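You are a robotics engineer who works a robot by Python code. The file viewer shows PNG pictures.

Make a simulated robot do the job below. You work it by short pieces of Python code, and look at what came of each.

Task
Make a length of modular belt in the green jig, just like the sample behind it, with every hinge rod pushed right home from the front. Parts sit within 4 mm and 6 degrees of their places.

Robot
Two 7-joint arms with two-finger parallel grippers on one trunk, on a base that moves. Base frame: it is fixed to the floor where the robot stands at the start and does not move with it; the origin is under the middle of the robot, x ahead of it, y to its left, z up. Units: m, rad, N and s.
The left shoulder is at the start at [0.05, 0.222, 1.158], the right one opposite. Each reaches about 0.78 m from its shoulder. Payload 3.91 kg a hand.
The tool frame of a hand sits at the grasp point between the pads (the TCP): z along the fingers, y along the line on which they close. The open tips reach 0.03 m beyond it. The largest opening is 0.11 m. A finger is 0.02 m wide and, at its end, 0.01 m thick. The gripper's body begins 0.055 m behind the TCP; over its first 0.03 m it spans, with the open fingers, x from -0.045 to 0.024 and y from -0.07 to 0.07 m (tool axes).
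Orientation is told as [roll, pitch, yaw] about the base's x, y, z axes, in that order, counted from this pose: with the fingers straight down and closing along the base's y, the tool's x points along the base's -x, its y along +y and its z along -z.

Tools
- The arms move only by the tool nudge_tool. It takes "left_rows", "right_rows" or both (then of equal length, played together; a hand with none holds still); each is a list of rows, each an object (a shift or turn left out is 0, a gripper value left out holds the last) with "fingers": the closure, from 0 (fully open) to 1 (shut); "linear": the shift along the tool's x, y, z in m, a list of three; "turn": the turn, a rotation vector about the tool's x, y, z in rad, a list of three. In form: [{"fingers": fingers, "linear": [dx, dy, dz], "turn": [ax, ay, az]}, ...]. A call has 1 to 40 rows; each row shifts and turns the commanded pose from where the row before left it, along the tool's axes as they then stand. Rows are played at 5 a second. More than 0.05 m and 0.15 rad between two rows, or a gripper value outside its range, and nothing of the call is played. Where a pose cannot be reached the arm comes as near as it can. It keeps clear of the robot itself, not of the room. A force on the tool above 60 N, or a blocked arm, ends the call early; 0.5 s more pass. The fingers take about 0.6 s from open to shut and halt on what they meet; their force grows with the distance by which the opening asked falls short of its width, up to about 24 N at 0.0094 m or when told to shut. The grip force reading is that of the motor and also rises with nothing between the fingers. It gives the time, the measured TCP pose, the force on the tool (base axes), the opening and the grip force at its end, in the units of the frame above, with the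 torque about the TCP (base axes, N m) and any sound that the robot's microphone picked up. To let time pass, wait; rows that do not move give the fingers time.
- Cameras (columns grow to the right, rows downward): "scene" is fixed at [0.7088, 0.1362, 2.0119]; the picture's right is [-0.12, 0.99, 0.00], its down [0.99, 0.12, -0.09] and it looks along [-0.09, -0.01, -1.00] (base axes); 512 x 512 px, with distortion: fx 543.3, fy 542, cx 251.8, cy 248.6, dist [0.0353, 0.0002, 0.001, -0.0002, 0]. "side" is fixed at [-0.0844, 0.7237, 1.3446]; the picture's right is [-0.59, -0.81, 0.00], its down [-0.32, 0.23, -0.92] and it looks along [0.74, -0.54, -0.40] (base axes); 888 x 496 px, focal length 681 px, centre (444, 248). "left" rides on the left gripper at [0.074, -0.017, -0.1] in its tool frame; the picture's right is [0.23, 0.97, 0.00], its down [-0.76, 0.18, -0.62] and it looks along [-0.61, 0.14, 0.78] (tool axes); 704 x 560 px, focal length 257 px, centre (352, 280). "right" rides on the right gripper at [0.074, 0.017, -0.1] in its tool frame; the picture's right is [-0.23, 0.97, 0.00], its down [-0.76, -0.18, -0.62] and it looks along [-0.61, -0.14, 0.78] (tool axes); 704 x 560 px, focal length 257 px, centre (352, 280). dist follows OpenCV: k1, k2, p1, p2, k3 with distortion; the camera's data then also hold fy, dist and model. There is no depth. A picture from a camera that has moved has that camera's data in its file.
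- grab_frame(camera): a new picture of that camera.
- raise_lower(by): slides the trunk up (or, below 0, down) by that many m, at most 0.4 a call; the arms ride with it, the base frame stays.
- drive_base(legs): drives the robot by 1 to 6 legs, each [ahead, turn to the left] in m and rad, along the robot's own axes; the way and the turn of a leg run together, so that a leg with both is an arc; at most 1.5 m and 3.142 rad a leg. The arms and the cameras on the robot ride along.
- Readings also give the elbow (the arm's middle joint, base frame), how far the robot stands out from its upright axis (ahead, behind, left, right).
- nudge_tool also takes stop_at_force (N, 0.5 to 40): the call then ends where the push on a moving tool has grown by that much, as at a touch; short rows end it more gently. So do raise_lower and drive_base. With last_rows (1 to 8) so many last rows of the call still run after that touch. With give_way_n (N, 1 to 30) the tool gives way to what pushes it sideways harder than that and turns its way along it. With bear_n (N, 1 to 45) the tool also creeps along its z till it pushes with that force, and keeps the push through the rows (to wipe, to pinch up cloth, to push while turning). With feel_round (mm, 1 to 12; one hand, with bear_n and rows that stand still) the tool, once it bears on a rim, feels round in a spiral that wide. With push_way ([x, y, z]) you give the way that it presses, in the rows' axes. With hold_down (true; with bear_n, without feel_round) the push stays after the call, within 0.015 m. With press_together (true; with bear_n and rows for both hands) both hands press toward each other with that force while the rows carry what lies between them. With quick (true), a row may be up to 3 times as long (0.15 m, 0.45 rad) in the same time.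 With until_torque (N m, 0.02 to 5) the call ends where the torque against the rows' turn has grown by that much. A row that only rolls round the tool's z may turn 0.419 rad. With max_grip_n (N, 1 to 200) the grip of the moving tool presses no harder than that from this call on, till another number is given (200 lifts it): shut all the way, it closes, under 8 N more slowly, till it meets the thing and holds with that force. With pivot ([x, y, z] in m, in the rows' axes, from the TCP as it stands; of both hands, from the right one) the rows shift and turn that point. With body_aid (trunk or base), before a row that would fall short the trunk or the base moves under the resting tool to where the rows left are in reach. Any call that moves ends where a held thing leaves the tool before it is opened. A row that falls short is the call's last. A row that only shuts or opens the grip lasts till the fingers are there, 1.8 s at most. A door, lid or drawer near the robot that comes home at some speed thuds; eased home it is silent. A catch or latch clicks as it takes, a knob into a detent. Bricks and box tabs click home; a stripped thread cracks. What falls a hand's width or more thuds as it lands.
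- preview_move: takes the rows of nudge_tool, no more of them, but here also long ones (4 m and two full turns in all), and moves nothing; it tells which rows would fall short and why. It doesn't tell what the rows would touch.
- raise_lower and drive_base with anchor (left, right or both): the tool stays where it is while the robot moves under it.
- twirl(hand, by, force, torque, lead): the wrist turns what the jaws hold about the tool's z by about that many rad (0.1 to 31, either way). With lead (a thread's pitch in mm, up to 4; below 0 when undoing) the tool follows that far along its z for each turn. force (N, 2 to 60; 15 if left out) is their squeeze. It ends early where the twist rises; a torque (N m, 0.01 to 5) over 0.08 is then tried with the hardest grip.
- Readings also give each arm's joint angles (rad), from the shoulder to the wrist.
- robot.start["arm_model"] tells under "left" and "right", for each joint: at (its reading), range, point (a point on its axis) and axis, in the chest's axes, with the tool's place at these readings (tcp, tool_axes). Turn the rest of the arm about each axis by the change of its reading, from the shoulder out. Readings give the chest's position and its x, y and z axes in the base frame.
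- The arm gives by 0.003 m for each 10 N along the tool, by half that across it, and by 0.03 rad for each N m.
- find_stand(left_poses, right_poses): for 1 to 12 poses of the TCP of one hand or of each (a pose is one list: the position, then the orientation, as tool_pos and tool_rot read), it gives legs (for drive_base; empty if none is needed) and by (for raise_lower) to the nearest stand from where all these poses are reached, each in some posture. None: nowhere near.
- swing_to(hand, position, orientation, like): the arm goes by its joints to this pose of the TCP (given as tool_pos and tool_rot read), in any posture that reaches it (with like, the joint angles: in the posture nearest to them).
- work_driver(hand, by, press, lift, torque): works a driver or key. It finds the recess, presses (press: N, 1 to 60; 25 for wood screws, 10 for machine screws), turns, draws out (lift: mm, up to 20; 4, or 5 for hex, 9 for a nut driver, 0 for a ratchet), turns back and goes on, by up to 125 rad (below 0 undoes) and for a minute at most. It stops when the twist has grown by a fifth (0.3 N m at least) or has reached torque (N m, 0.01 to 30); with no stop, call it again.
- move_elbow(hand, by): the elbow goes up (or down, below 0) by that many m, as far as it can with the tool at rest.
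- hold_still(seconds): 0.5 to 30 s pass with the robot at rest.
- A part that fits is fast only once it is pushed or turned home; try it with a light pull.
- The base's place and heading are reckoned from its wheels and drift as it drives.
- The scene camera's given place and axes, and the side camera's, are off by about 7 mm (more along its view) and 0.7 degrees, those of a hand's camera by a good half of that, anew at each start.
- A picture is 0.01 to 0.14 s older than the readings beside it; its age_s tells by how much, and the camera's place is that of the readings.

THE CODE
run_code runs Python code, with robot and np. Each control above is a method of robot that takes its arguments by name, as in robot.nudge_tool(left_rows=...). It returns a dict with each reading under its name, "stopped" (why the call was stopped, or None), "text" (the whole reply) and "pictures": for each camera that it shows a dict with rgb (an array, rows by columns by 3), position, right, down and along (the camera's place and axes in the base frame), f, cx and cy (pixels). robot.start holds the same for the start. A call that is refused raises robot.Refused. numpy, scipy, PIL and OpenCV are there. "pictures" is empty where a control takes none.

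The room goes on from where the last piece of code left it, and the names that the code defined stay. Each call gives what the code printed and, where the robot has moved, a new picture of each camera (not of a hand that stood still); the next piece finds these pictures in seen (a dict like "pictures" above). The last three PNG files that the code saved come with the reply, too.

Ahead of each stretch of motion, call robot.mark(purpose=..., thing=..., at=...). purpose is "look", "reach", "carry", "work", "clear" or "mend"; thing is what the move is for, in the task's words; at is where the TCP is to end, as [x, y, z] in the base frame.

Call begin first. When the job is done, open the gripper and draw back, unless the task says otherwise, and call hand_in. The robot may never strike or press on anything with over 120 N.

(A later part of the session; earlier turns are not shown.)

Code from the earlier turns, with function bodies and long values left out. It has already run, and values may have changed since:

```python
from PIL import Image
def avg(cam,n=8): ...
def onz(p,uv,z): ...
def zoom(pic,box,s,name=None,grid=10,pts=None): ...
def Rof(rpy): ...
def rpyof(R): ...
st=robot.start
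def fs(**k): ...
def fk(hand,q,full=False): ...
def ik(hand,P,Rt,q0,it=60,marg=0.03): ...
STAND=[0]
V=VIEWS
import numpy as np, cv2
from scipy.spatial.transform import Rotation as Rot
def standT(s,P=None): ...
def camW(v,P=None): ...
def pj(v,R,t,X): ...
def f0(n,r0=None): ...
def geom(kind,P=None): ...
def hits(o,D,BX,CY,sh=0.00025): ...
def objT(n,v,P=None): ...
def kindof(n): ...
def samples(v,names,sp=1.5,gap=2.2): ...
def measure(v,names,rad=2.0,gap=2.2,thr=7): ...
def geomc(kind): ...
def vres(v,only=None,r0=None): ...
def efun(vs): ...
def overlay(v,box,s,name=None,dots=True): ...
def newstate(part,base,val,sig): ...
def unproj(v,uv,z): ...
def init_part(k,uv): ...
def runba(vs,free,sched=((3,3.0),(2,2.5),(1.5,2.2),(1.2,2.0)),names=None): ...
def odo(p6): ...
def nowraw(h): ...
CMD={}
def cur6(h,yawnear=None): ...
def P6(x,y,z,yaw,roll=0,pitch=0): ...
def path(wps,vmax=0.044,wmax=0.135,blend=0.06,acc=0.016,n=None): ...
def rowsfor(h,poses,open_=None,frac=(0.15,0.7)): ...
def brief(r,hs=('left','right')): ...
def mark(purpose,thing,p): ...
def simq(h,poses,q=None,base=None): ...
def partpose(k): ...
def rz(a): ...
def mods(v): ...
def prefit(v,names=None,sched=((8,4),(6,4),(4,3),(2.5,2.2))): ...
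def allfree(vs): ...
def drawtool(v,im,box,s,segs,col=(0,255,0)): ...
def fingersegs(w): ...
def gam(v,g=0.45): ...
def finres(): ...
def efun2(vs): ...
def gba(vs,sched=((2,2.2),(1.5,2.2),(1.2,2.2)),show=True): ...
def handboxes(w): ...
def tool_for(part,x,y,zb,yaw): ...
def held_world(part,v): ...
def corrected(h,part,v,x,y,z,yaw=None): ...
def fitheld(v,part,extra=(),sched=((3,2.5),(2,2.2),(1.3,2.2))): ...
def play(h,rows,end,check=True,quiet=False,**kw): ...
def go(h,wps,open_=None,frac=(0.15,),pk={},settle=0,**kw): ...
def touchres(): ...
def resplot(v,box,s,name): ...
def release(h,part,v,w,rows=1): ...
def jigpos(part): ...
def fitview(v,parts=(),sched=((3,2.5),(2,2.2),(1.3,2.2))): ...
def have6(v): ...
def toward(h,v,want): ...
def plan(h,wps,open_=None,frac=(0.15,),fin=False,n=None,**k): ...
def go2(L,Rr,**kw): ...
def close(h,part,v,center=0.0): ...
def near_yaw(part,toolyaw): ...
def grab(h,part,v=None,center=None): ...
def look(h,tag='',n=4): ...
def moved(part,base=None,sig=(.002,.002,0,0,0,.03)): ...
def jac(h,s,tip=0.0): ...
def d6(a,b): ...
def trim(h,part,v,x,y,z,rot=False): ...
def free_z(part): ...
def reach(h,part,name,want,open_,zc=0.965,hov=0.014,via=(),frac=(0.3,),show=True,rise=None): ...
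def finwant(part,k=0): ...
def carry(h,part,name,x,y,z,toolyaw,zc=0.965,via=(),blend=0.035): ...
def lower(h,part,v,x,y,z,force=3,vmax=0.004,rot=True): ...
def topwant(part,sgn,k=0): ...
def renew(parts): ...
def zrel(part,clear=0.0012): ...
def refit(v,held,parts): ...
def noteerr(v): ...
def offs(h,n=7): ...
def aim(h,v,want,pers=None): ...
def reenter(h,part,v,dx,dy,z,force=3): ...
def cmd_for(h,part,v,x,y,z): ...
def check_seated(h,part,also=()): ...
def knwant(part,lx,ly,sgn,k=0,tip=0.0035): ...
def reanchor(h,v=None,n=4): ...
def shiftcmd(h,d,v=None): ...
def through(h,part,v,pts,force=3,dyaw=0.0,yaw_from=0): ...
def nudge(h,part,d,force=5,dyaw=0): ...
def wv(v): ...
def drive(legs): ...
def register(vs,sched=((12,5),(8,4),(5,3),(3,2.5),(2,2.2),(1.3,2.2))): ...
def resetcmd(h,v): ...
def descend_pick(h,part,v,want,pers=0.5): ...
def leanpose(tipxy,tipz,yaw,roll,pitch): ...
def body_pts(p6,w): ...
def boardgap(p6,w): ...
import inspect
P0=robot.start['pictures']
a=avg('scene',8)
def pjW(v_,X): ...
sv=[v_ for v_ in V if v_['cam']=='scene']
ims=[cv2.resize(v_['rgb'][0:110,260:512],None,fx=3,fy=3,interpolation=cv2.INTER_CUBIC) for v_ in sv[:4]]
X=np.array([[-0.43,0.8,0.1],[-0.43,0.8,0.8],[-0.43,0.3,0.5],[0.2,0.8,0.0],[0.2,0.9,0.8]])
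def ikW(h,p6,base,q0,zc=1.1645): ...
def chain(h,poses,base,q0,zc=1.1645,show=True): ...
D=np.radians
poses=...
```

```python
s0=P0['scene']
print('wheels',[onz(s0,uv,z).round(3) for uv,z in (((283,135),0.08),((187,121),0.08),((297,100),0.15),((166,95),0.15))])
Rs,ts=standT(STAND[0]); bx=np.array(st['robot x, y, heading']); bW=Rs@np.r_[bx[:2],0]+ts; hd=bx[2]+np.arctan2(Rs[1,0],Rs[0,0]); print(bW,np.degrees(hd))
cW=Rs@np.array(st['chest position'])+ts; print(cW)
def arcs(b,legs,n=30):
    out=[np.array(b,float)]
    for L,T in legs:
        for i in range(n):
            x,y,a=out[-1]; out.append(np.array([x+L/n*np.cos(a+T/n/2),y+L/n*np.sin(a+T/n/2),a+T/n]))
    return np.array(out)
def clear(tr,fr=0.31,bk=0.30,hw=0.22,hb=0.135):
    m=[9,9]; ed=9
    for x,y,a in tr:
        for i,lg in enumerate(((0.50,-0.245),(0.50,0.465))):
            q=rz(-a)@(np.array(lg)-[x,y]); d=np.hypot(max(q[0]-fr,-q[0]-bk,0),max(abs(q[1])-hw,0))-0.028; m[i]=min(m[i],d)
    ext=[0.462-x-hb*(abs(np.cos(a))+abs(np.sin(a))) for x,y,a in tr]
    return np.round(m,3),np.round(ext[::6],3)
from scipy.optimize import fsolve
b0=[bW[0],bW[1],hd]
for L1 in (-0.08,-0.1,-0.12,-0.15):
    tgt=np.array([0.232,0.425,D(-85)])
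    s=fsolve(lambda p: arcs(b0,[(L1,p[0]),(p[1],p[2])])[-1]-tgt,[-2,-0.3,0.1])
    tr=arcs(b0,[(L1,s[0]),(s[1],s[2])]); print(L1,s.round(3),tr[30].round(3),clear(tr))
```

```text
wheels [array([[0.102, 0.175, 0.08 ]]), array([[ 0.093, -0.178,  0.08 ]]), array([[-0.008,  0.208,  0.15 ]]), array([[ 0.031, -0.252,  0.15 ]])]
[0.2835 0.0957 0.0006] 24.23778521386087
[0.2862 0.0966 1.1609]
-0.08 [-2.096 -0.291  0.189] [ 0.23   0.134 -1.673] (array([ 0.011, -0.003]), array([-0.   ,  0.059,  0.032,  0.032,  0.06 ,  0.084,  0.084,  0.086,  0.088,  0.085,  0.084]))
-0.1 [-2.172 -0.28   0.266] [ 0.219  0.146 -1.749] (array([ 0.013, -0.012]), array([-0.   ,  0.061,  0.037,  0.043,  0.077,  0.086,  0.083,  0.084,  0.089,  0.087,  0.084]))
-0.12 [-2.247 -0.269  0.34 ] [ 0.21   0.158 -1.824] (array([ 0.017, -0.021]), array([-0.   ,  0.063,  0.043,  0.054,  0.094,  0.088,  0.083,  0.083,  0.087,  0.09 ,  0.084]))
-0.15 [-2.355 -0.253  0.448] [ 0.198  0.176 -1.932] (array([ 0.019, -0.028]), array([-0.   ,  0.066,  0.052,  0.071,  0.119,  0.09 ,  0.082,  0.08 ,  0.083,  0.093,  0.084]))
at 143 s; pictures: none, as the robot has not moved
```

```python
legs=[[-0.075,D(-114)],[-0.29,D(4)]]
tr=arcs(b0,legs); print(tr[30],tr[-1],clear(tr,fr=0.16,bk=0.30,hw=0.23))
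c0=cur6('right',-np.pi/2); up=c0.copy(); up[2]+=0.05; e=P6(0.64,0.02,1.02,-np.pi/2)
mark('clear','yellow module',e)
r=go('right',[up,e],pk=dict(blend=0.03))
v=look('right','hover clear'); prefit(v,sched=((5,3),(3,2.5))); fitview(v,['yF','bB'])
overlay(v,(0,0,704,400),1.6,'a.png')
```

```text
[ 0.2303  0.1299 -1.5666] [ 0.219   0.4196 -1.4968] (array([0.101, 0.015]), array([-0.   ,  0.055,  0.033,  0.029,  0.052,  0.096,  0.095,  0.095,  0.095,  0.096,  0.098]))
t 144.5 stop=None
 right W[0.6398 0.02   1.0218] rpy[ 0.001 -0.    -1.571] F[-0.2, 0.0, -0.6] T[-0.02, 0.0, -0.01] open 0.0277 grip 0.1 q[ 1.52  1.12 -1.28  2.41 -1.4   1.75  0.16] elbow[ 0.66 -0.25  1.16] 
   right joints allow a turn about the tool's z of: [2.793, -3.142] stops so far: 1
   err [-0.2  0.   1.8]
fit n 1498 mad 0.21 view [ 0.2 -0.5 -0.8  1.7 -1.1 -1.7]
   yF [ 80.17 -99.77   0.     0.     0.     0.8 ] sd [0.18 0.1  0.   0.   0.   6.15] n 82
   bB [   0.19 -101.02    0.      0.      0.      0.04] sd [0.08 0.06 0.   0.   0.   1.44] n 324
at 144 s; pictures: scene, right, side, a.png
```

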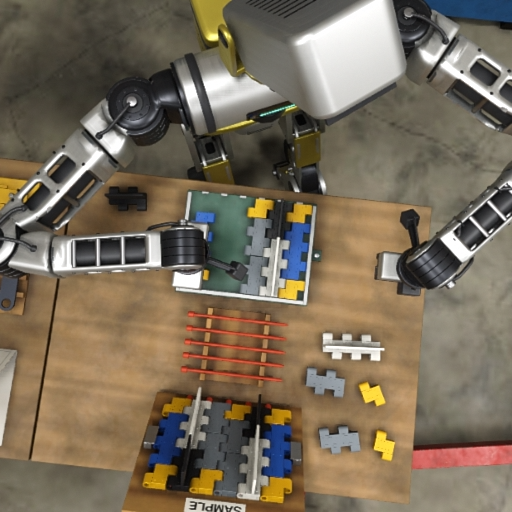

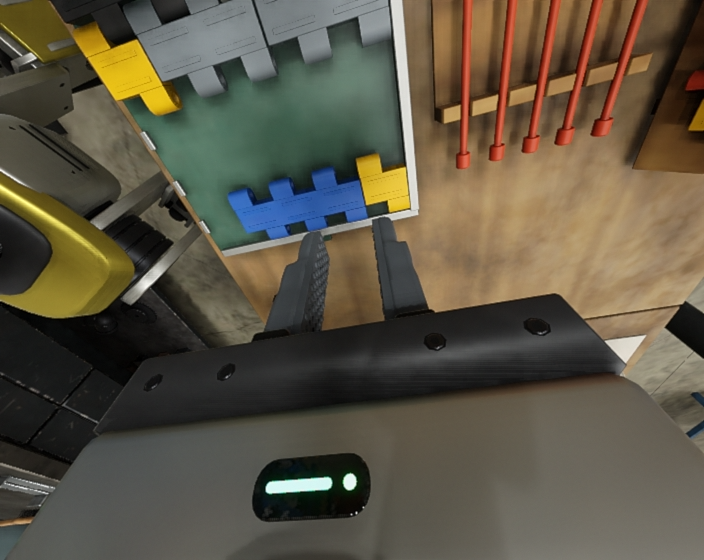

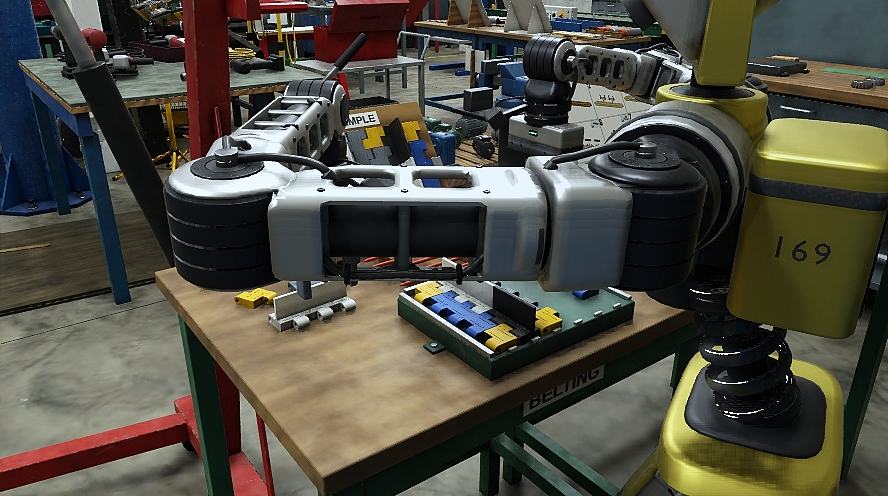

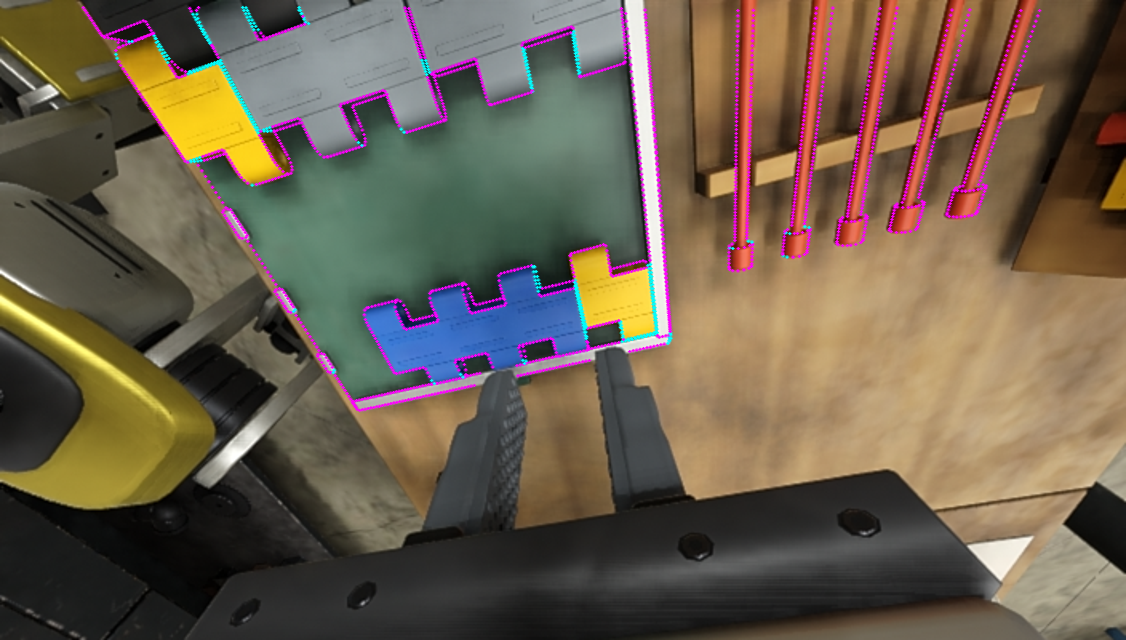

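```python
zoom(v,(0,0,260,400),3,'a.png',grid=20)
for z in (0.86,0.80,0.75):
    pts=np.array([np.ravel(unproj(v,uv,z)) for uv in ((0,172),(50,200),(100,235),(135,268),(125,292),(90,315),(50,316),(0,300))])
    print(z,[tuple((rz(-hd)@(p[:2]-bW[:2])).round(3)) for p in pts])
```

```text
0.86 [(np.float64(0.029), np.float64(-0.01)), (np.float64(0.035), np.float64(-0.049)), (np.float64(0.031), np.float64(-0.097)), (np.float64(0.015), np.float64(-0.143)), (np.float64(-0.035), np.float64(-0.154)), (np.float64(-0.12), np.float64(-0.143)), (np.float64(-0.167), np.float64(-0.109)), (np.float64(-0.184), np.float64(-0.056))]
0.8 [(np.float64(-0.042), np.float64(0.024)), (np.float64(-0.036), np.float64(-0.024)), (np.float64(-0.04), np.float64(-0.083)), (np.float64(-0.06), np.float64(-0.14)), (np.float64(-0.122), np.float64(-0.153)), (np.float64(-0.226), np.float64(-0.14)), (np.float64(-0.285), np.float64(-0.097)), (np.float64(-0.305), np.float64(-0.033))]
0.75 [(np.float64(-0.102), np.float64(0.052)), (np.float64(-0.095), np.float64(-0.003)), (np.float64(-0.1), np.float64(-0.072)), (np.float64(-0.122), np.float64(-0.137)), (np.float64(-0.194), np.float64(-0.152)), (np.float64(-0.315), np.float64(-0.137)), (np.float64(-0.382), np.float64(-0.088)), (np.float64(-0.405), np.float64(-0.013))]
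at 144 s; pictures: a.png
```

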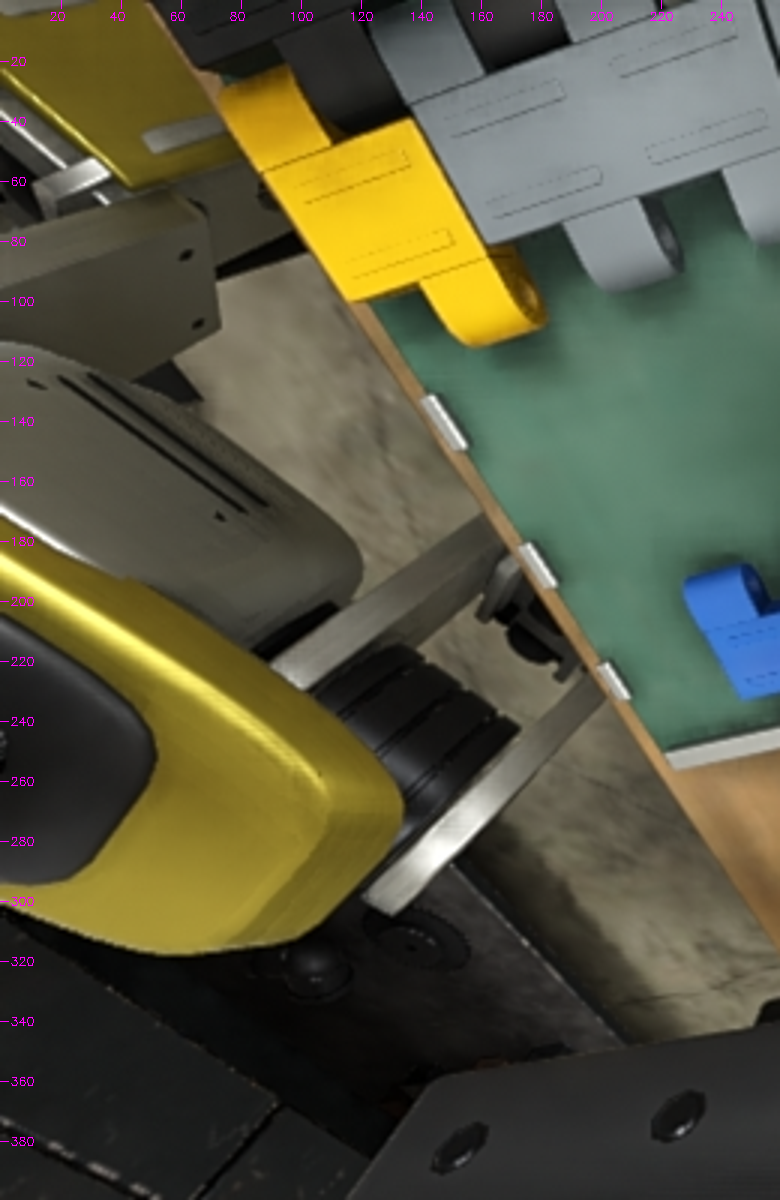

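```python
mark('reach','grey module',knwant('gA',-0.010,-0.0247,-1))
legs=[[-0.08,float(D(-115))],[-0.29,float(D(5))]]
print(arcs(b0,legs)[-1])
r=drive(legs)
print(r['text'][:600])
```

```text
[ 0.2185  0.4223 -1.4968]
t 155.1 stop=stopped in leg 2: the robot was blocked (the scanner: something stands in the base's way); the commanded pose is now the measured one
 left W[ 0.3704 -0.1621  0.9989] rpy[ 0.001 -0.001 -2.003] F[-0.3, -0.9, 0.8] T[-0.04, 0.01, -0.03] open 0.0514 grip 0.0 q[ 1.6   0.67 -1.51  1.84  1.61 -1.64  0.74] elbow[ 0.62 -0.02  1.17]
 right W[ 0.0202 -0.0257  1.0222] rpy[ 0.001 -0.002  2.711] F[-0.2, 0.0, -0.1] T[0.01, 0.01, 0.01] open 0.0277 grip 0.0 q[ 1.52  1.12 -1.28  2.41 -1.41  1.75  0.16] elbow[-0.25  0.07  1.16] 
   stops so far: 2 stopped in leg 2: the robot was blocked (the scanner: something stands in the base's way); the commanded pose is now the measured one
[0.2268, 0.2653, -1.568] [0.2273, 0.2679, 1.1586] [array([ 2.7, -2.2,  1.8]), array([ 1. , -0.2, -1.5])]
time_s: 155.1
left_tool_pos: [0.3654, -0.1573, 0.9985]
left_tool_rot: [0.002, -0.001, -1.993]
left_wrist_force: [-0.3, -0.9, 0.8]
left_ft_torque: [-0.04, 0.01, -0.03]
left_opening: 0.0514
left_grasp_force: 0.0
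left_joint angles: [1.6, 0.672, -1.508, 1.84, 1.613, -1.644, 0.742]
left_elbow: [0.6215, -0.0249, 1.1689]
right_tool_pos: [0.0139, -0.0244, 1.0215]
right_tool_rot: [0.001, -0.001, 2.721]
right_wrist_force: [-0.2, 0.0, -0.1]
right_ft_torque: [0.01, 0.01, 0.01]
right_opening: 0.0277
right_grasp_force: 0.0
right_joint angles: [1.515, 1.121, -1.279, 2.412, -1.407, 1.751, 0.157]
right_elbow:
at 155 s; pictures: scene, right, left, side
```

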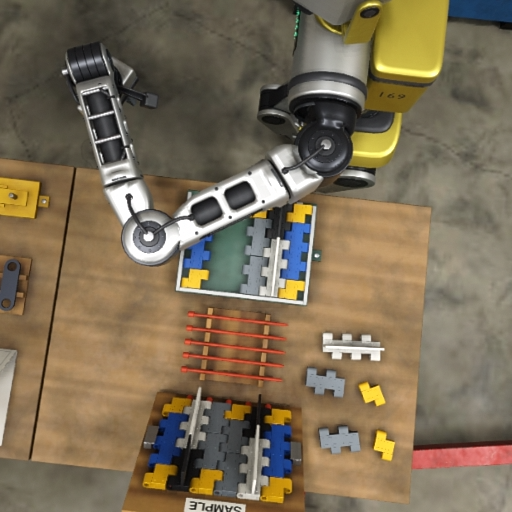

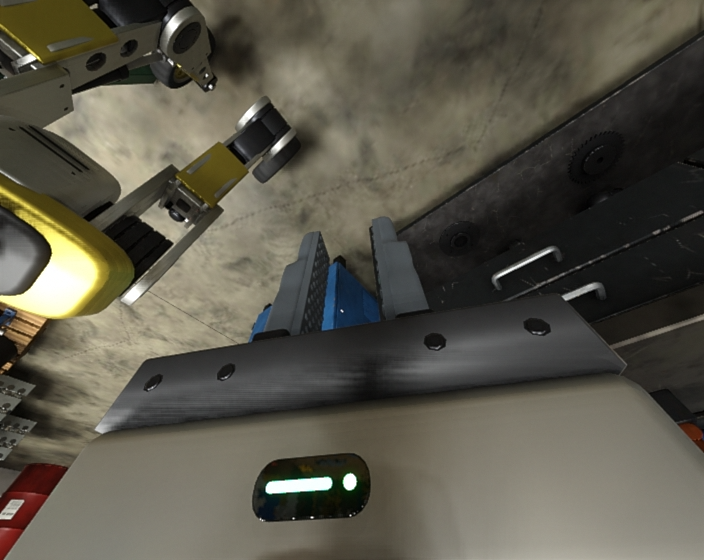

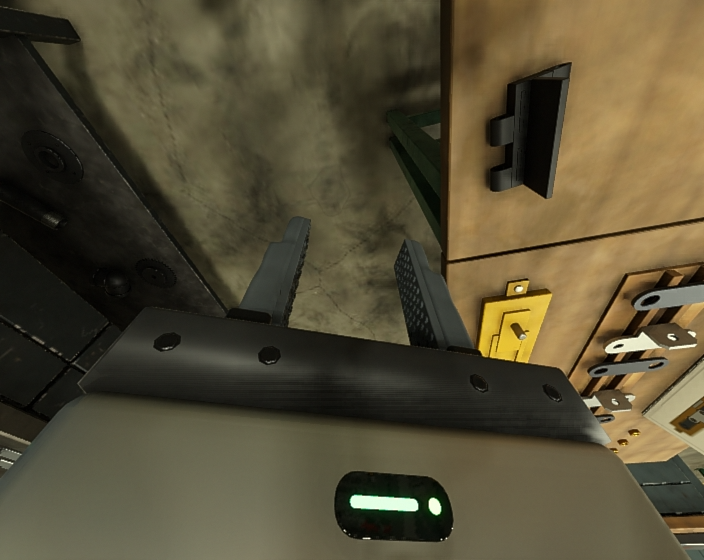

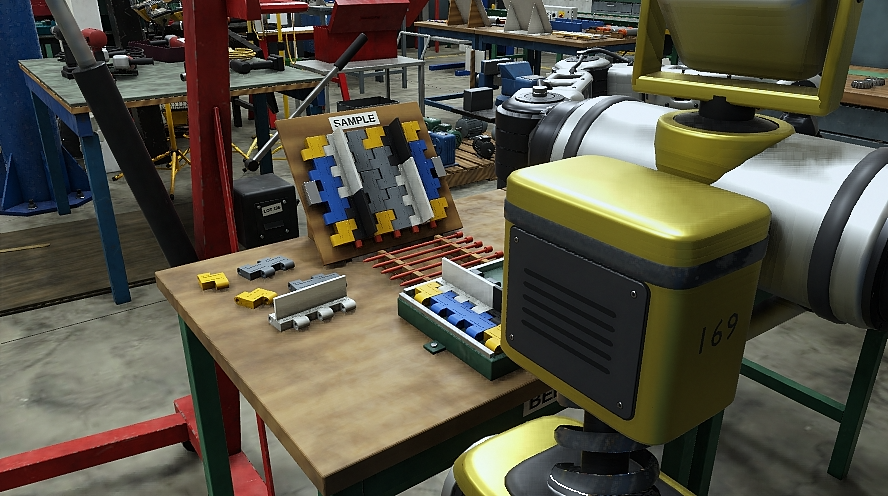

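```python
print(r['text'][600:])
def od(p): 
    P,R=odo(p); return [*map(float,P),*map(float,rpyof(R))]
PD=dict(poses)
def ask(keys,extra=()):
    res=robot.find_stand(left_poses=[od(PD[k]) for k in keys]+[od(p) for p in extra])
    t=res['text'] if isinstance(res,dict) else res
    out=None
    if res.get('legs') is not None:
        out=arcs(bnow(),res['legs'])[-1] if len(res['legs']) else bnow(); print(keys,'->',out[:2].round(3),np.degrees(out[2]).round(),res.get('by'),res['legs'])
    else: print(keys,t)
def bnow():
    Rs,ts=standT(STAND[0]); bx=np.array(st['robot x, y, heading']); b=Rs@np.r_[bx[:2],0]+ts; return np.array([b[0],b[1],bx[2]+np.arctan2(Rs[1,0],Rs[0,0])])
print(bnow())
ask(['gA','R4f','gB','R4m','yC','R4b','yD','R6f','wB','R5f','kR','R5b'])
ask(['gA','R4f','gB','R4m','yC','R4b','yD','R6f','wB','R5f'])
ask(['rod4','ins0','push0','end0','ins4','end4'])
ask(['rod4','ins0','push0','end0','ins4','end4','gB','yD','wB','kR'])
```

```text
[-0.2541, 0.0668, 1.156]
trunk travel left (down, up): [-0.401, 0.082]
robot x, y, heading: [0.2268, 0.2653, -1.568]
stands out: [0.473, 0.293, 0.452, 0.543]
chest position: [0.2273, 0.2679, 1.1586]
chest axes: [[0.0058, -1.0, 0.0], [1.0, 0.0058, 0.0], [0.0, 0.0, 1.0]]
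stops so far: 2
stopped in leg 2: the robot was blocked (the scanner: something stands in the base's way); the commanded pose is now the measured one
[ 0.2352  0.2624 -1.578 ]
['gA', 'R4f', 'gB', 'R4m', 'yC', 'R4b', 'yD', 'R6f', 'wB', 'R5f', 'kR', 'R5b'] -> [0.235 0.187] -60.0 -0.2 [[0.075, 0.0], [0.0, 0.524]]
['gA', 'R4f', 'gB', 'R4m', 'yC', 'R4b', 'yD', 'R6f', 'wB', 'R5f'] -> [0.235 0.187] -60.0 -0.2 [[0.075, 0.0], [0.0, 0.524]]
['rod4', 'ins0', 'push0', 'end0', 'ins4', 'end4'] -> [0.161 0.413] -90.0 -0.2 [[0.0, 0.464], [-0.1677, 0.0], [0.0, -0.464]]
['rod4', 'ins0', 'push0', 'end0', 'ins4', 'end4', 'gB', 'yD', 'wB', 'kR'] legs: None
by: None
at 155 s; pictures: scene, side
```

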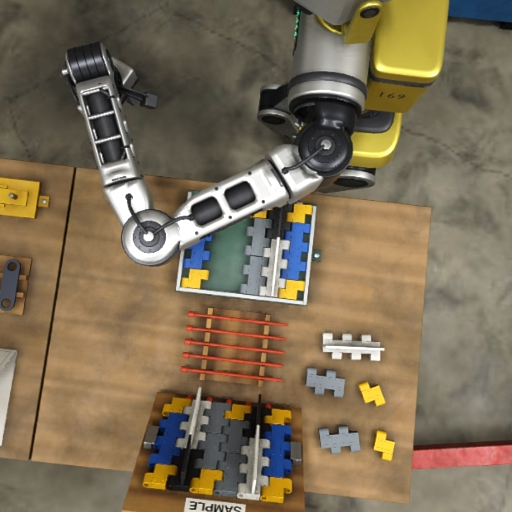

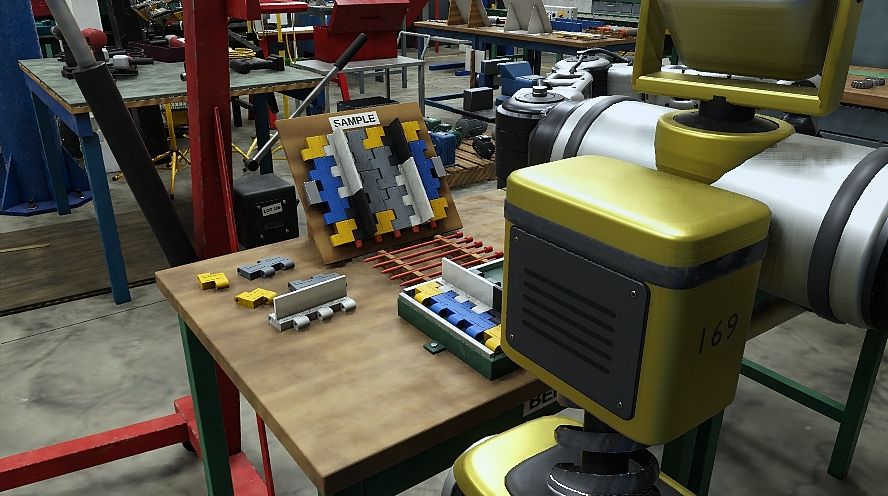

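```python
vr=look('right','hover stand'); vl=look('left','hover stand'); a=avg('scene',6)
zoom(a,(230,60,450,220),5,'a.png',grid=20); zoom(vr,(0,0,360,320),3.2,'b.png',grid=20)
b=bnow()
def rob(p): return (rz(-b[2])@(np.ravel(p)[:2]-b[:2])).round(3)
for uv,z in (((268,181),0.0),((298,145),0.05),((262,100),0.1),((180,88),0.0)): print(uv,z,rob(unproj(vr,uv,z)))
for z in (0,0.15,0.3): print('bench R',z,[np.ravel(unproj(vr,uv,z)).round(2) for uv in ((400,230),(550,135),(700,38))],'L',[np.ravel(unproj(vl,uv,z)).round(2) for uv in ((228,315),(120,165),(30,40))])
print('leg right',np.ravel(unproj(vl,(390,118),0)).round(3),'leg left',np.ravel(unproj(V[2],(410,162),0)).round(3),np.ravel(unproj(V[2],(413,166),0)).round(3))
```

```text
(268, 181) 0.0 [-0.158 -0.223]
(298, 145) 0.05 [ 0.055 -0.199]
(262, 100) 0.1 [ 0.07  -0.031]
(180, 88) 0.0 [-0.156  0.177]
bench R 0 [array([-0.53,  0.1 ,  0.  ]), array([-0.54, -0.57,  0.  ]), array([-0.54, -1.02,  0.  ])] L [array([-0.6 , -1.07,  0.  ]), array([-0.59, -0.18,  0.  ]), array([-0.59,  0.2 ,  0.  ])]
bench R 0.15 [array([-0.45,  0.08,  0.15]), array([-0.46, -0.5 ,  0.15]), array([-0.46, -0.89,  0.15])] L [array([-0.47, -0.94,  0.15]), array([-0.46, -0.17,  0.15]), array([-0.45,  0.16,  0.15])]
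bench R 0.3 [array([-0.37,  0.05,  0.3 ]), array([-0.37, -0.44,  0.3 ]), array([-0.37, -0.76,  0.3 ])] L [array([-0.33, -0.8 ,  0.3 ]), array([-0.32, -0.16,  0.3 ]), array([-0.32,  0.12,  0.3 ])]
leg right [ 0.493 -0.242  0.   ] leg left [0.488 0.455 0.   ] [0.501 0.474 0.   ]
at 155 s; pictures: a.png, b.png
```

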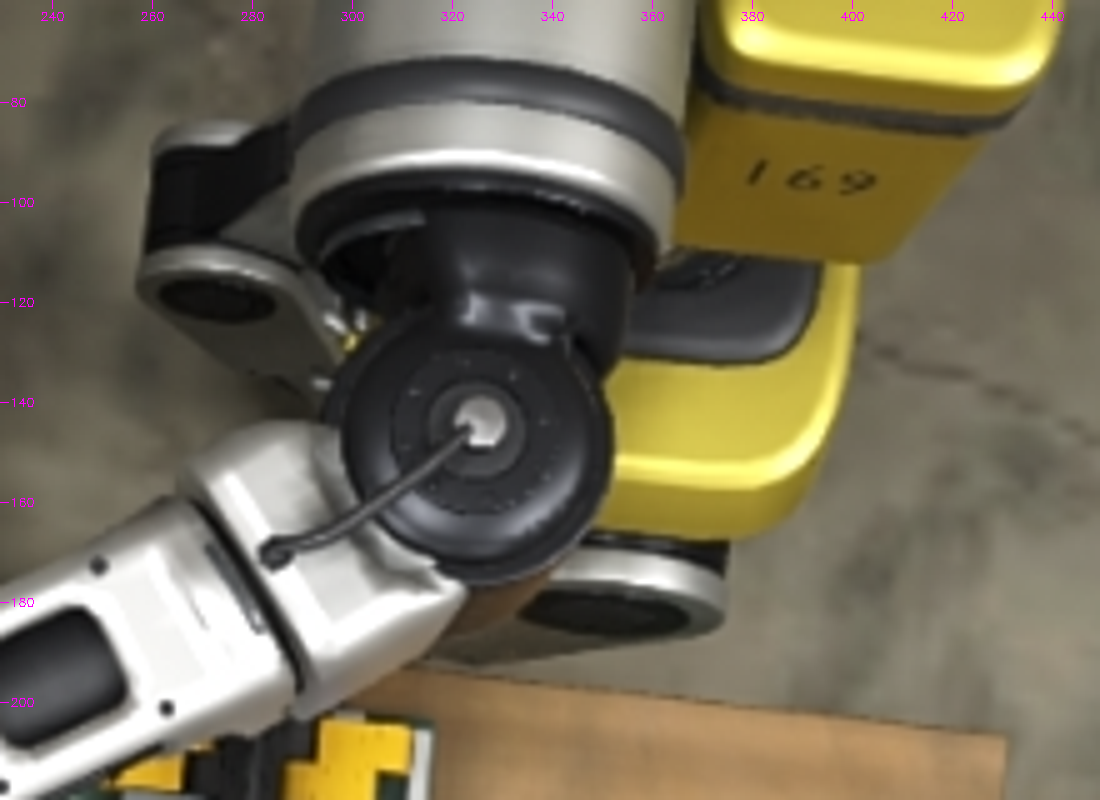

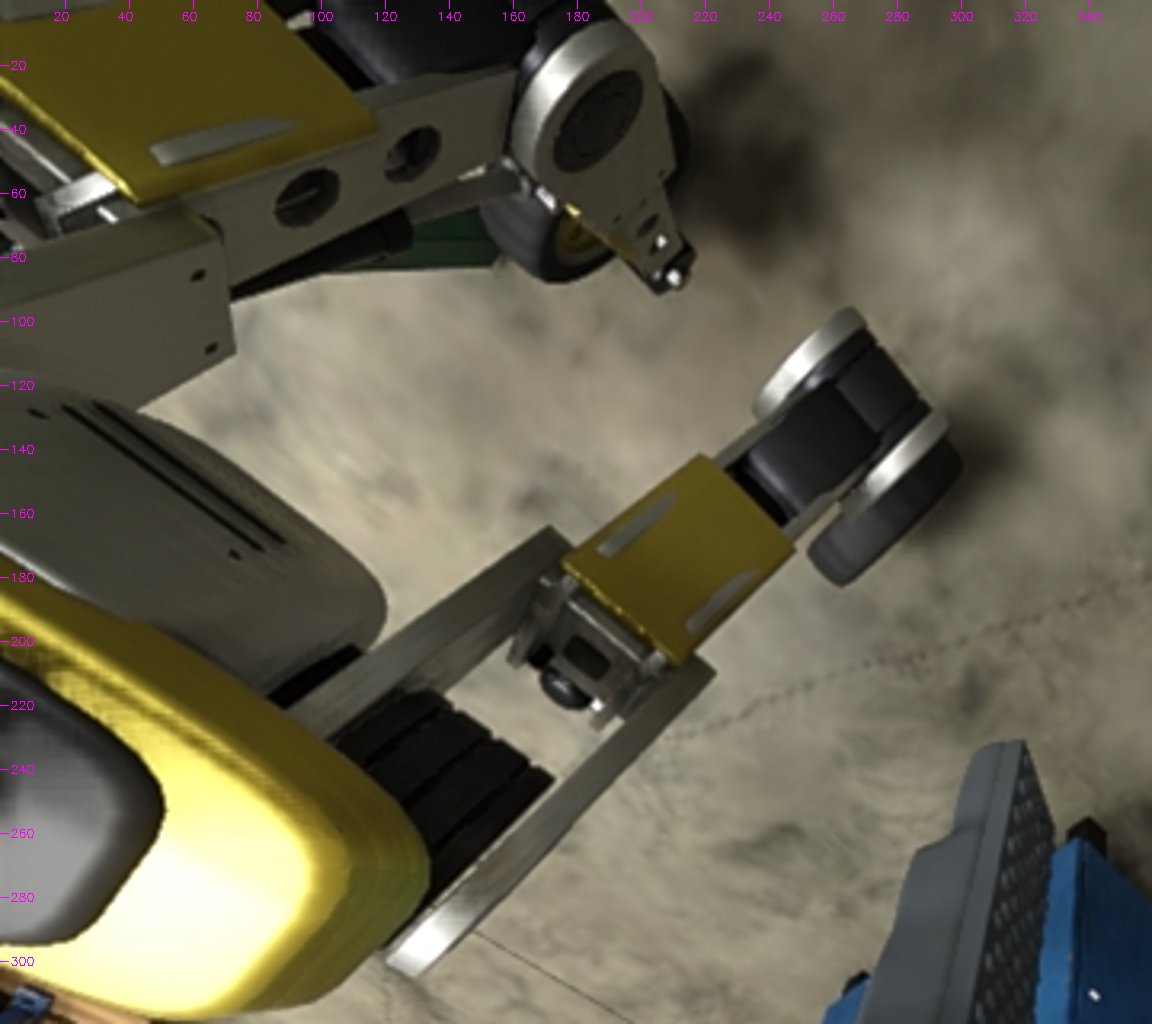

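```python
legs=[[0.0,float(D(20.5))],[-0.095,0.0]]
bN=arcs(bnow(),legs)[-1]; print(bN,np.degrees(bN[2]))
poses[0]=('start',P6(0.62,0.15,1.0,D(-60)))
chain('left',poses,bN,st['left_joint angles']);
p2=[('rod4',P6(0.858,0.12,0.897,D(-90)))]+[(nm,np.r_[p[:3],D(-10),0,p[5]]) for nm,p in poses[-5:]]
print([(p[:3]-0.19*Rof(p[3:])[:,2]).round(3) for nm,p in p2])
chain('left',p2,bN,[1.7,1.2,-2,1.25,1.7,-1.3,-0.3]);
```

```text
[ 0.2026  0.3516 -1.2202] -69.91106959181687
start        True True [ 1.59  1.42 -1.49  2.21  1.63 -1.65  0.97] elbow [0.72 0.42 1.17]
gA           True True [ 1.41  1.72 -1.75  1.45  1.64 -1.24  0.93] elbow [0.7  0.51 1.16]
R4f          True True [ 1.47  0.94 -1.67  2.08  1.43 -1.44  0.8 ] elbow [0.71 0.28 1.14]
gB           True True [ 1.35  1.43 -1.79  0.64  1.92 -1.29  0.59] elbow [0.72 0.43 1.15]
R4m          True True [ 1.5   1.1  -1.7   1.95  1.47 -1.41  0.51] elbow [0.72 0.32 1.15]
yC           True True [ 1.47  2.01 -1.81  1.56  1.62 -1.24  1.22] elbow [0.65 0.58 1.17]
R4b          True True [ 1.5   1.26 -1.66  1.88  1.5  -1.43  0.27] elbow [0.73 0.37 1.16]
yD           True True [ 1.46  1.74 -1.88  0.9   1.85 -1.26  0.22] elbow [0.7  0.51 1.16]
R6f          True True [ 1.46  0.82 -1.64  1.98  1.44 -1.46  0.82] elbow [0.69 0.25 1.14]
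wB           True True [ 1.4   2.08 -1.74  1.99  1.51 -1.24 -0.37] elbow [0.64 0.59 1.18]
R5f          True True [ 1.49  0.97 -1.62  1.99  1.48 -1.48  2.24] elbow [0.71 0.29 1.15]
kR           True True [ 1.45  0.24 -1.63  0.88  1.54 -1.43  0.41] elbow [0.58 0.12 1.13]
R5b          True True [ 1.5   1.11 -1.62  1.79  1.51 -1.46  1.9 ] elbow [0.72 0.33 1.15]
rod4         True True [ 1.43  1.26 -1.65  1.2   1.61 -1.36 -0.41] elbow [0.73 0.37 1.15]
ins0         False False [ 1.77  0.52 -2.08  2.48  1.39 -1.19  0.02] elbow [0.64 0.18 1.21]
push0        False False [ 2.09  0.15 -2.27  2.48  1.46 -0.81  0.26] elbow [0.55 0.14 1.3 ]
end0         False False [ 2.14  0.77 -2.54  2.48  1.44 -0.93 -0.37] elbow [0.68 0.27 1.27]
ins4         True False [ 1.92  0.22 -2.16  1.95  1.75 -0.99 -0.35] elbow [0.57 0.13 1.26]
end4         True True [ 1.97  0.56 -2.28  1.97  1.72 -1.   -0.67] elbow [0.65 0.2  1.25]
[array([0.858, 0.12 , 1.087]), array([0.385, 0.157, 1.098]), array([0.35 , 0.157, 1.098]), array([0.47 , 0.157, 1.098]), array([ 0.35 , -0.003,  1.098]), array([ 0.47 , -0.003,  1.098])]
rod4         True True [ 1.67  1.24 -2.    1.2   1.73 -1.27 -0.42] elbow [0.73 0.37 1.17]
ins0         True True [ 1.64  0.6  -1.95  2.45  1.53 -1.33 -0.1 ] elbow [0.66 0.19 1.18]
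push0        True True [ 1.62  0.45 -1.91  2.42  1.54 -1.32  0.03] elbow [0.63 0.16 1.17]
end0         True True [ 1.72  0.97 -2.04  2.46  1.51 -1.36 -0.46] elbow [0.71 0.29 1.18]
ins4         True True [ 1.63  0.3  -1.86  1.8   1.73 -1.37 -0.46] elbow [0.59 0.13 1.18]
end4         True True [ 1.66  0.62 -1.91  1.83  1.7  -1.4  -0.75] elbow [0.66 0.2  1.18]
at 155 s; pictures: none, as the robot has not moved
```

```python
r=drive(legs); print(bnow())
vl=look('left','hover stand'); vr=look('right','hover stand')
overlay(vl,(0,0,704,400),1.6,'a.png')
```

```text
t 158.7 stop=stopped in leg 2: the robot was blocked (the scanner: something stands in the base's way); the commanded pose is now the measured one
 left W[ 0.5094 -0.0799  0.9992] rpy[ 0.001  0.001 -1.646] F[-0.1, -0.3, 0.5] T[0.0, 0.0, -0.02] open 0.0514 grip 0.2 q[ 1.6   0.67 -1.51  1.84  1.61 -1.65  0.74] elbow[0.7  0.14 1.16]
 right W[ 0.134  -0.0758  1.0211] rpy[ 0.001 -0.003  3.07 ] F[0.3, 0.0, 0.8] T[-0.03, -0.01, -0.06] open 0.0277 grip 0.1 q[ 1.52  1.12 -1.28  2.41 -1.41  1.75  0.16] elbow[-0.16 -0.08  1.16] 
   stops so far: 3 stopped in leg 2: the robot was blocked (the scanner: something stands in the base's way); the commanded pose is now the measured one
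[0.2301, 0.2736, -1.201] [0.2268, 0.2744, 1.1586] [array([ 1.8, -0.3,  0.8]), array([-0.9,  1.7, -1.1])]
[ 0.2386  0.2706 -1.211 ]
at 159 s; pictures: scene, right, left, side, a.png
```

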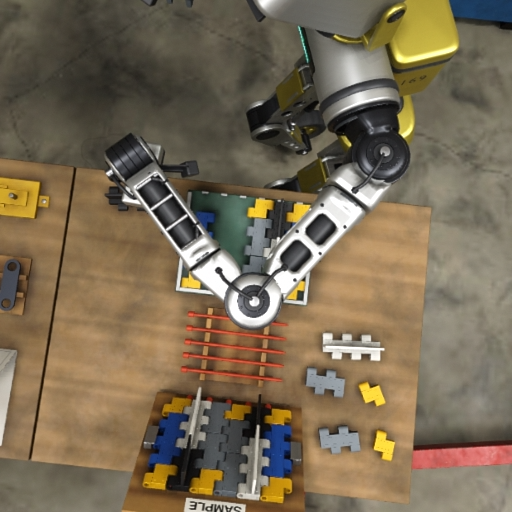

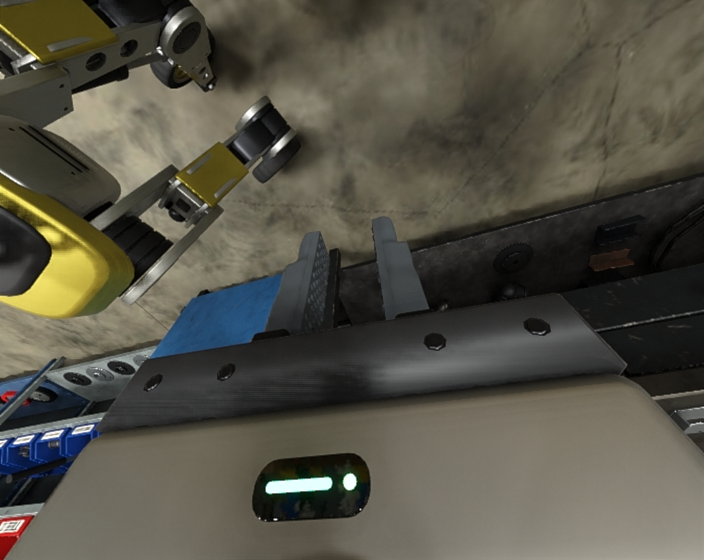

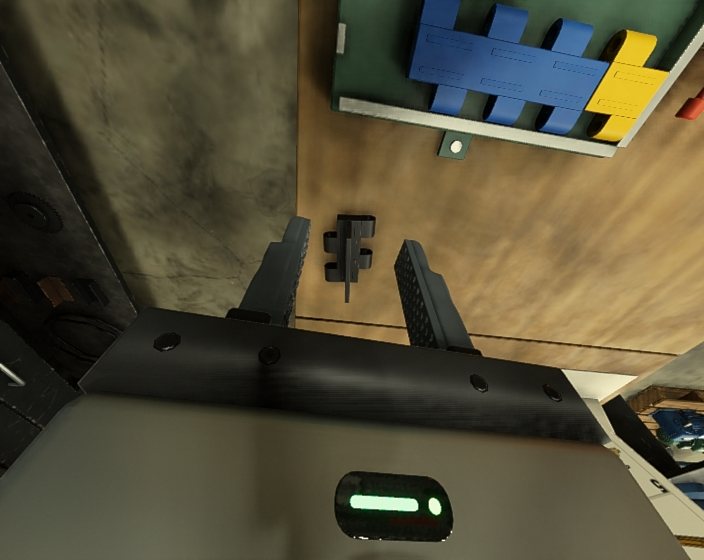

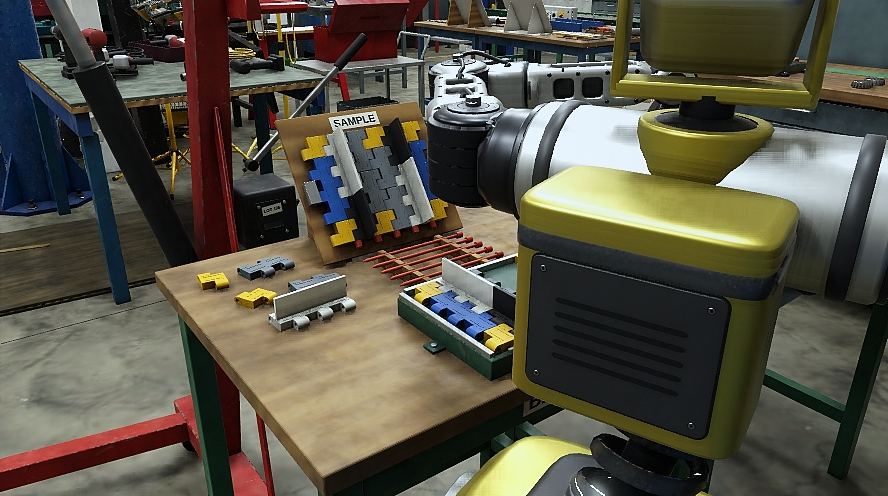

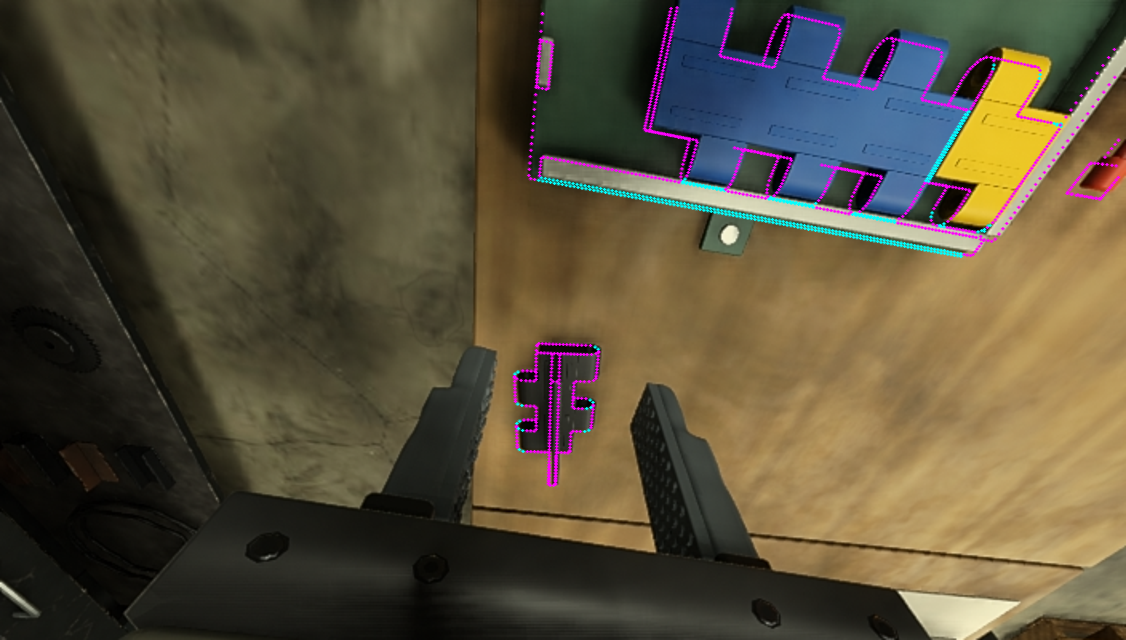

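```python
register([vl]); overlay(vl,(0,0,704,400),1.6,'a.png')
resetcmd('left',vl); CMD['right']=None
print(bnow())
poses[0]=('start',P6(0.60,0.05,1.0,D(-70)))
chain('left',poses[:13],bnow(),st['left_joint angles']);
```

```text
register n 1347 mad 0.22 [  7.3  -9.3   0.    0.7   0.4 -16.4] [0.5 0.5 0.3 0.5 0.5 1. ] [array([-0. , -0. , -0.8,  0.2, -1.1, -0. ])]
[ 0.2398  0.2708 -1.2174]
start        True True [ 1.59  1.25 -1.49  2.27  1.64 -1.64  1.03] elbow [0.76 0.29 1.17]
gA           True True [ 1.44  1.99 -1.81  1.68  1.59 -1.21  0.89] elbow [0.69 0.49 1.17]
R4f          True True [ 1.43  1.04 -1.7   2.41  1.34 -1.46  1.03] elbow [0.75 0.23 1.14]
gB           True True [ 1.47  1.75 -1.88  1.01  1.82 -1.24  0.64] elbow [0.73 0.44 1.16]
R4m          True True [ 1.44  1.28 -1.68  2.3   1.39 -1.42  0.68] elbow [0.76 0.3  1.15]
yC           True True [ 1.43  2.25 -1.83  1.68  1.62 -1.2   1.08] elbow [0.63 0.55 1.18]
R4b          True True [ 1.41  1.5  -1.61  2.22  1.44 -1.43  0.38] elbow [0.76 0.36 1.16]
yD           True True [ 1.47  1.98 -1.88  1.08  1.81 -1.23  0.15] elbow [0.69 0.49 1.17]
R6f          True True [ 1.36  0.9  -1.59  2.32  1.35 -1.52  1.07] elbow [0.74 0.19 1.12]
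wB           True False [ 1.73  2.44 -1.88  2.12  1.36 -1.46 -0.57] elbow [0.59 0.57 1.12]
R5f          True False [ 1.98  1.01 -2.22  2.34  1.52 -1.21  2.49] elbow [0.75 0.23 1.22]
kR           True True [ 1.7   0.41 -2.03  1.46  1.75 -1.19  0.75] elbow [0.66 0.07 1.19]
R5b          True True [ 2.05  1.27 -2.28  2.16  1.55 -1.29  2.06] elbow [0.76 0.31 1.2 ]
at 159 s; pictures: a.png
```

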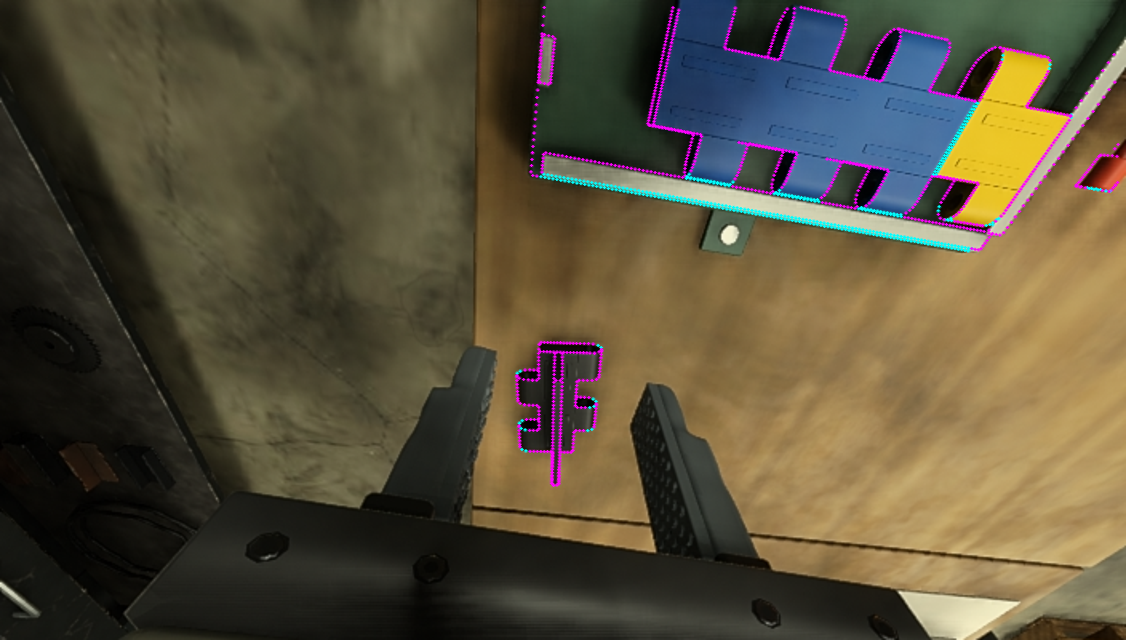

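```python
def hand_pts(h,p6,w):
    R=Rof(p6[3:]); s=-1 if h=='left' else 1
    F=[[x,y,z] for x in(-0.01,0.01) for y in(-w/2-0.012,w/2+0.012) for z in(0.03,0,-0.03)]+[[0.074+x,s*0.017+y,-0.1+z] for x in(-.02,.025) for y in(-.025,.025) for z in(-.03,.015)]
    return np.vstack([body_pts(p6,w),np.array(F)@R.T+p6[:3]])
def gap2(h,p6,w):
    X=hand_pts(h,p6,w); n=np.array([-0.819,0,0.574]); s=np.array([0.574,0,0.819]); d=X-[0.91,0,0.858]; out=[]
    for nmax,s0,s1,y0,y1 in ((0.018,0,0.27,-0.04,0.26),(0.053,0.015,0.24,0.04,0.06),(0.053,0.015,0.24,0.16,0.18)):
        dn=np.maximum(np.maximum(d@n-nmax,-d@n-0.2),0); ds=np.maximum(np.maximum(s0-d@s,d@s-s1),0); dy=np.maximum(np.maximum(y0-X[:,1],X[:,1]-y1),0)
        out.append(np.sqrt(dn**2+ds**2+dy**2).min())
    return min(out)
def shW(h):
    b=bnow(); return np.r_[b[:2]+rz(b[2])@[0.05,0.222 if h=='left' else -0.222],st['chest position'][2]]
def chk(h,wps,w=0.03,blend=0.035):
    ps=path([cur6(h,wps[0][5])]+list(wps),blend=blend); wd=[np.linalg.norm(p[:3]-0.19*Rof(p[3:])[:,2]-shW(h)) for p in ps]
    print('rows',len(ps),'wd %.3f..%.3f'%(min(wd),max(wd)),'board gap %.3f'%min(gap2(h,p,w) for p in ps))
h='left'; part='gA'
want=knwant(part,-0.010,-0.0247,-1); print(want)
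c0=cur6(h,0); ov=want.copy(); ov[2]=0.955; hv=want.copy(); hv[2]+=0.016
via=P6(0.77,0.22,0.985,D(-30))
chk(h,[via,ov,hv])
mark('reach','grey module',want)
r=go(h,[via,ov,hv],open_=0.029,frac=(0.3,),pk=dict(blend=0.035,fin=True))
v=look(h,'hover '+part); print(prefit(v,sched=((8,4),(5,3),(3,2.5))))
overlay(v,(0,0,704,400),1.6,'a.png')
```

```text
[ 0.8765  0.2929  0.8823  0.      0.     -0.0117]
rows 17 wd 0.284..0.417 board gap 0.011
t 162.7 stop=None
 left W[0.8764 0.2936 0.8978] rpy[-0.005  0.001 -0.013] F[-0.6, -0.8, 0.1] T[0.0, 0.0, -0.02] open 0.0297 grip 0.1 q[ 1.53  2.01 -1.78  1.68  1.56 -1.32  0.87] elbow[0.67 0.51 1.16] 
   left joints allow a turn about the tool's z of: [3.84, -2.094] stops so far: 3
   err [-0.1  0.7 -0.5]
[-0.      0.0022 -0.0002 -0.0015 -0.0035 -0.0002]
at 163 s; pictures: scene, left, side, a.png
```

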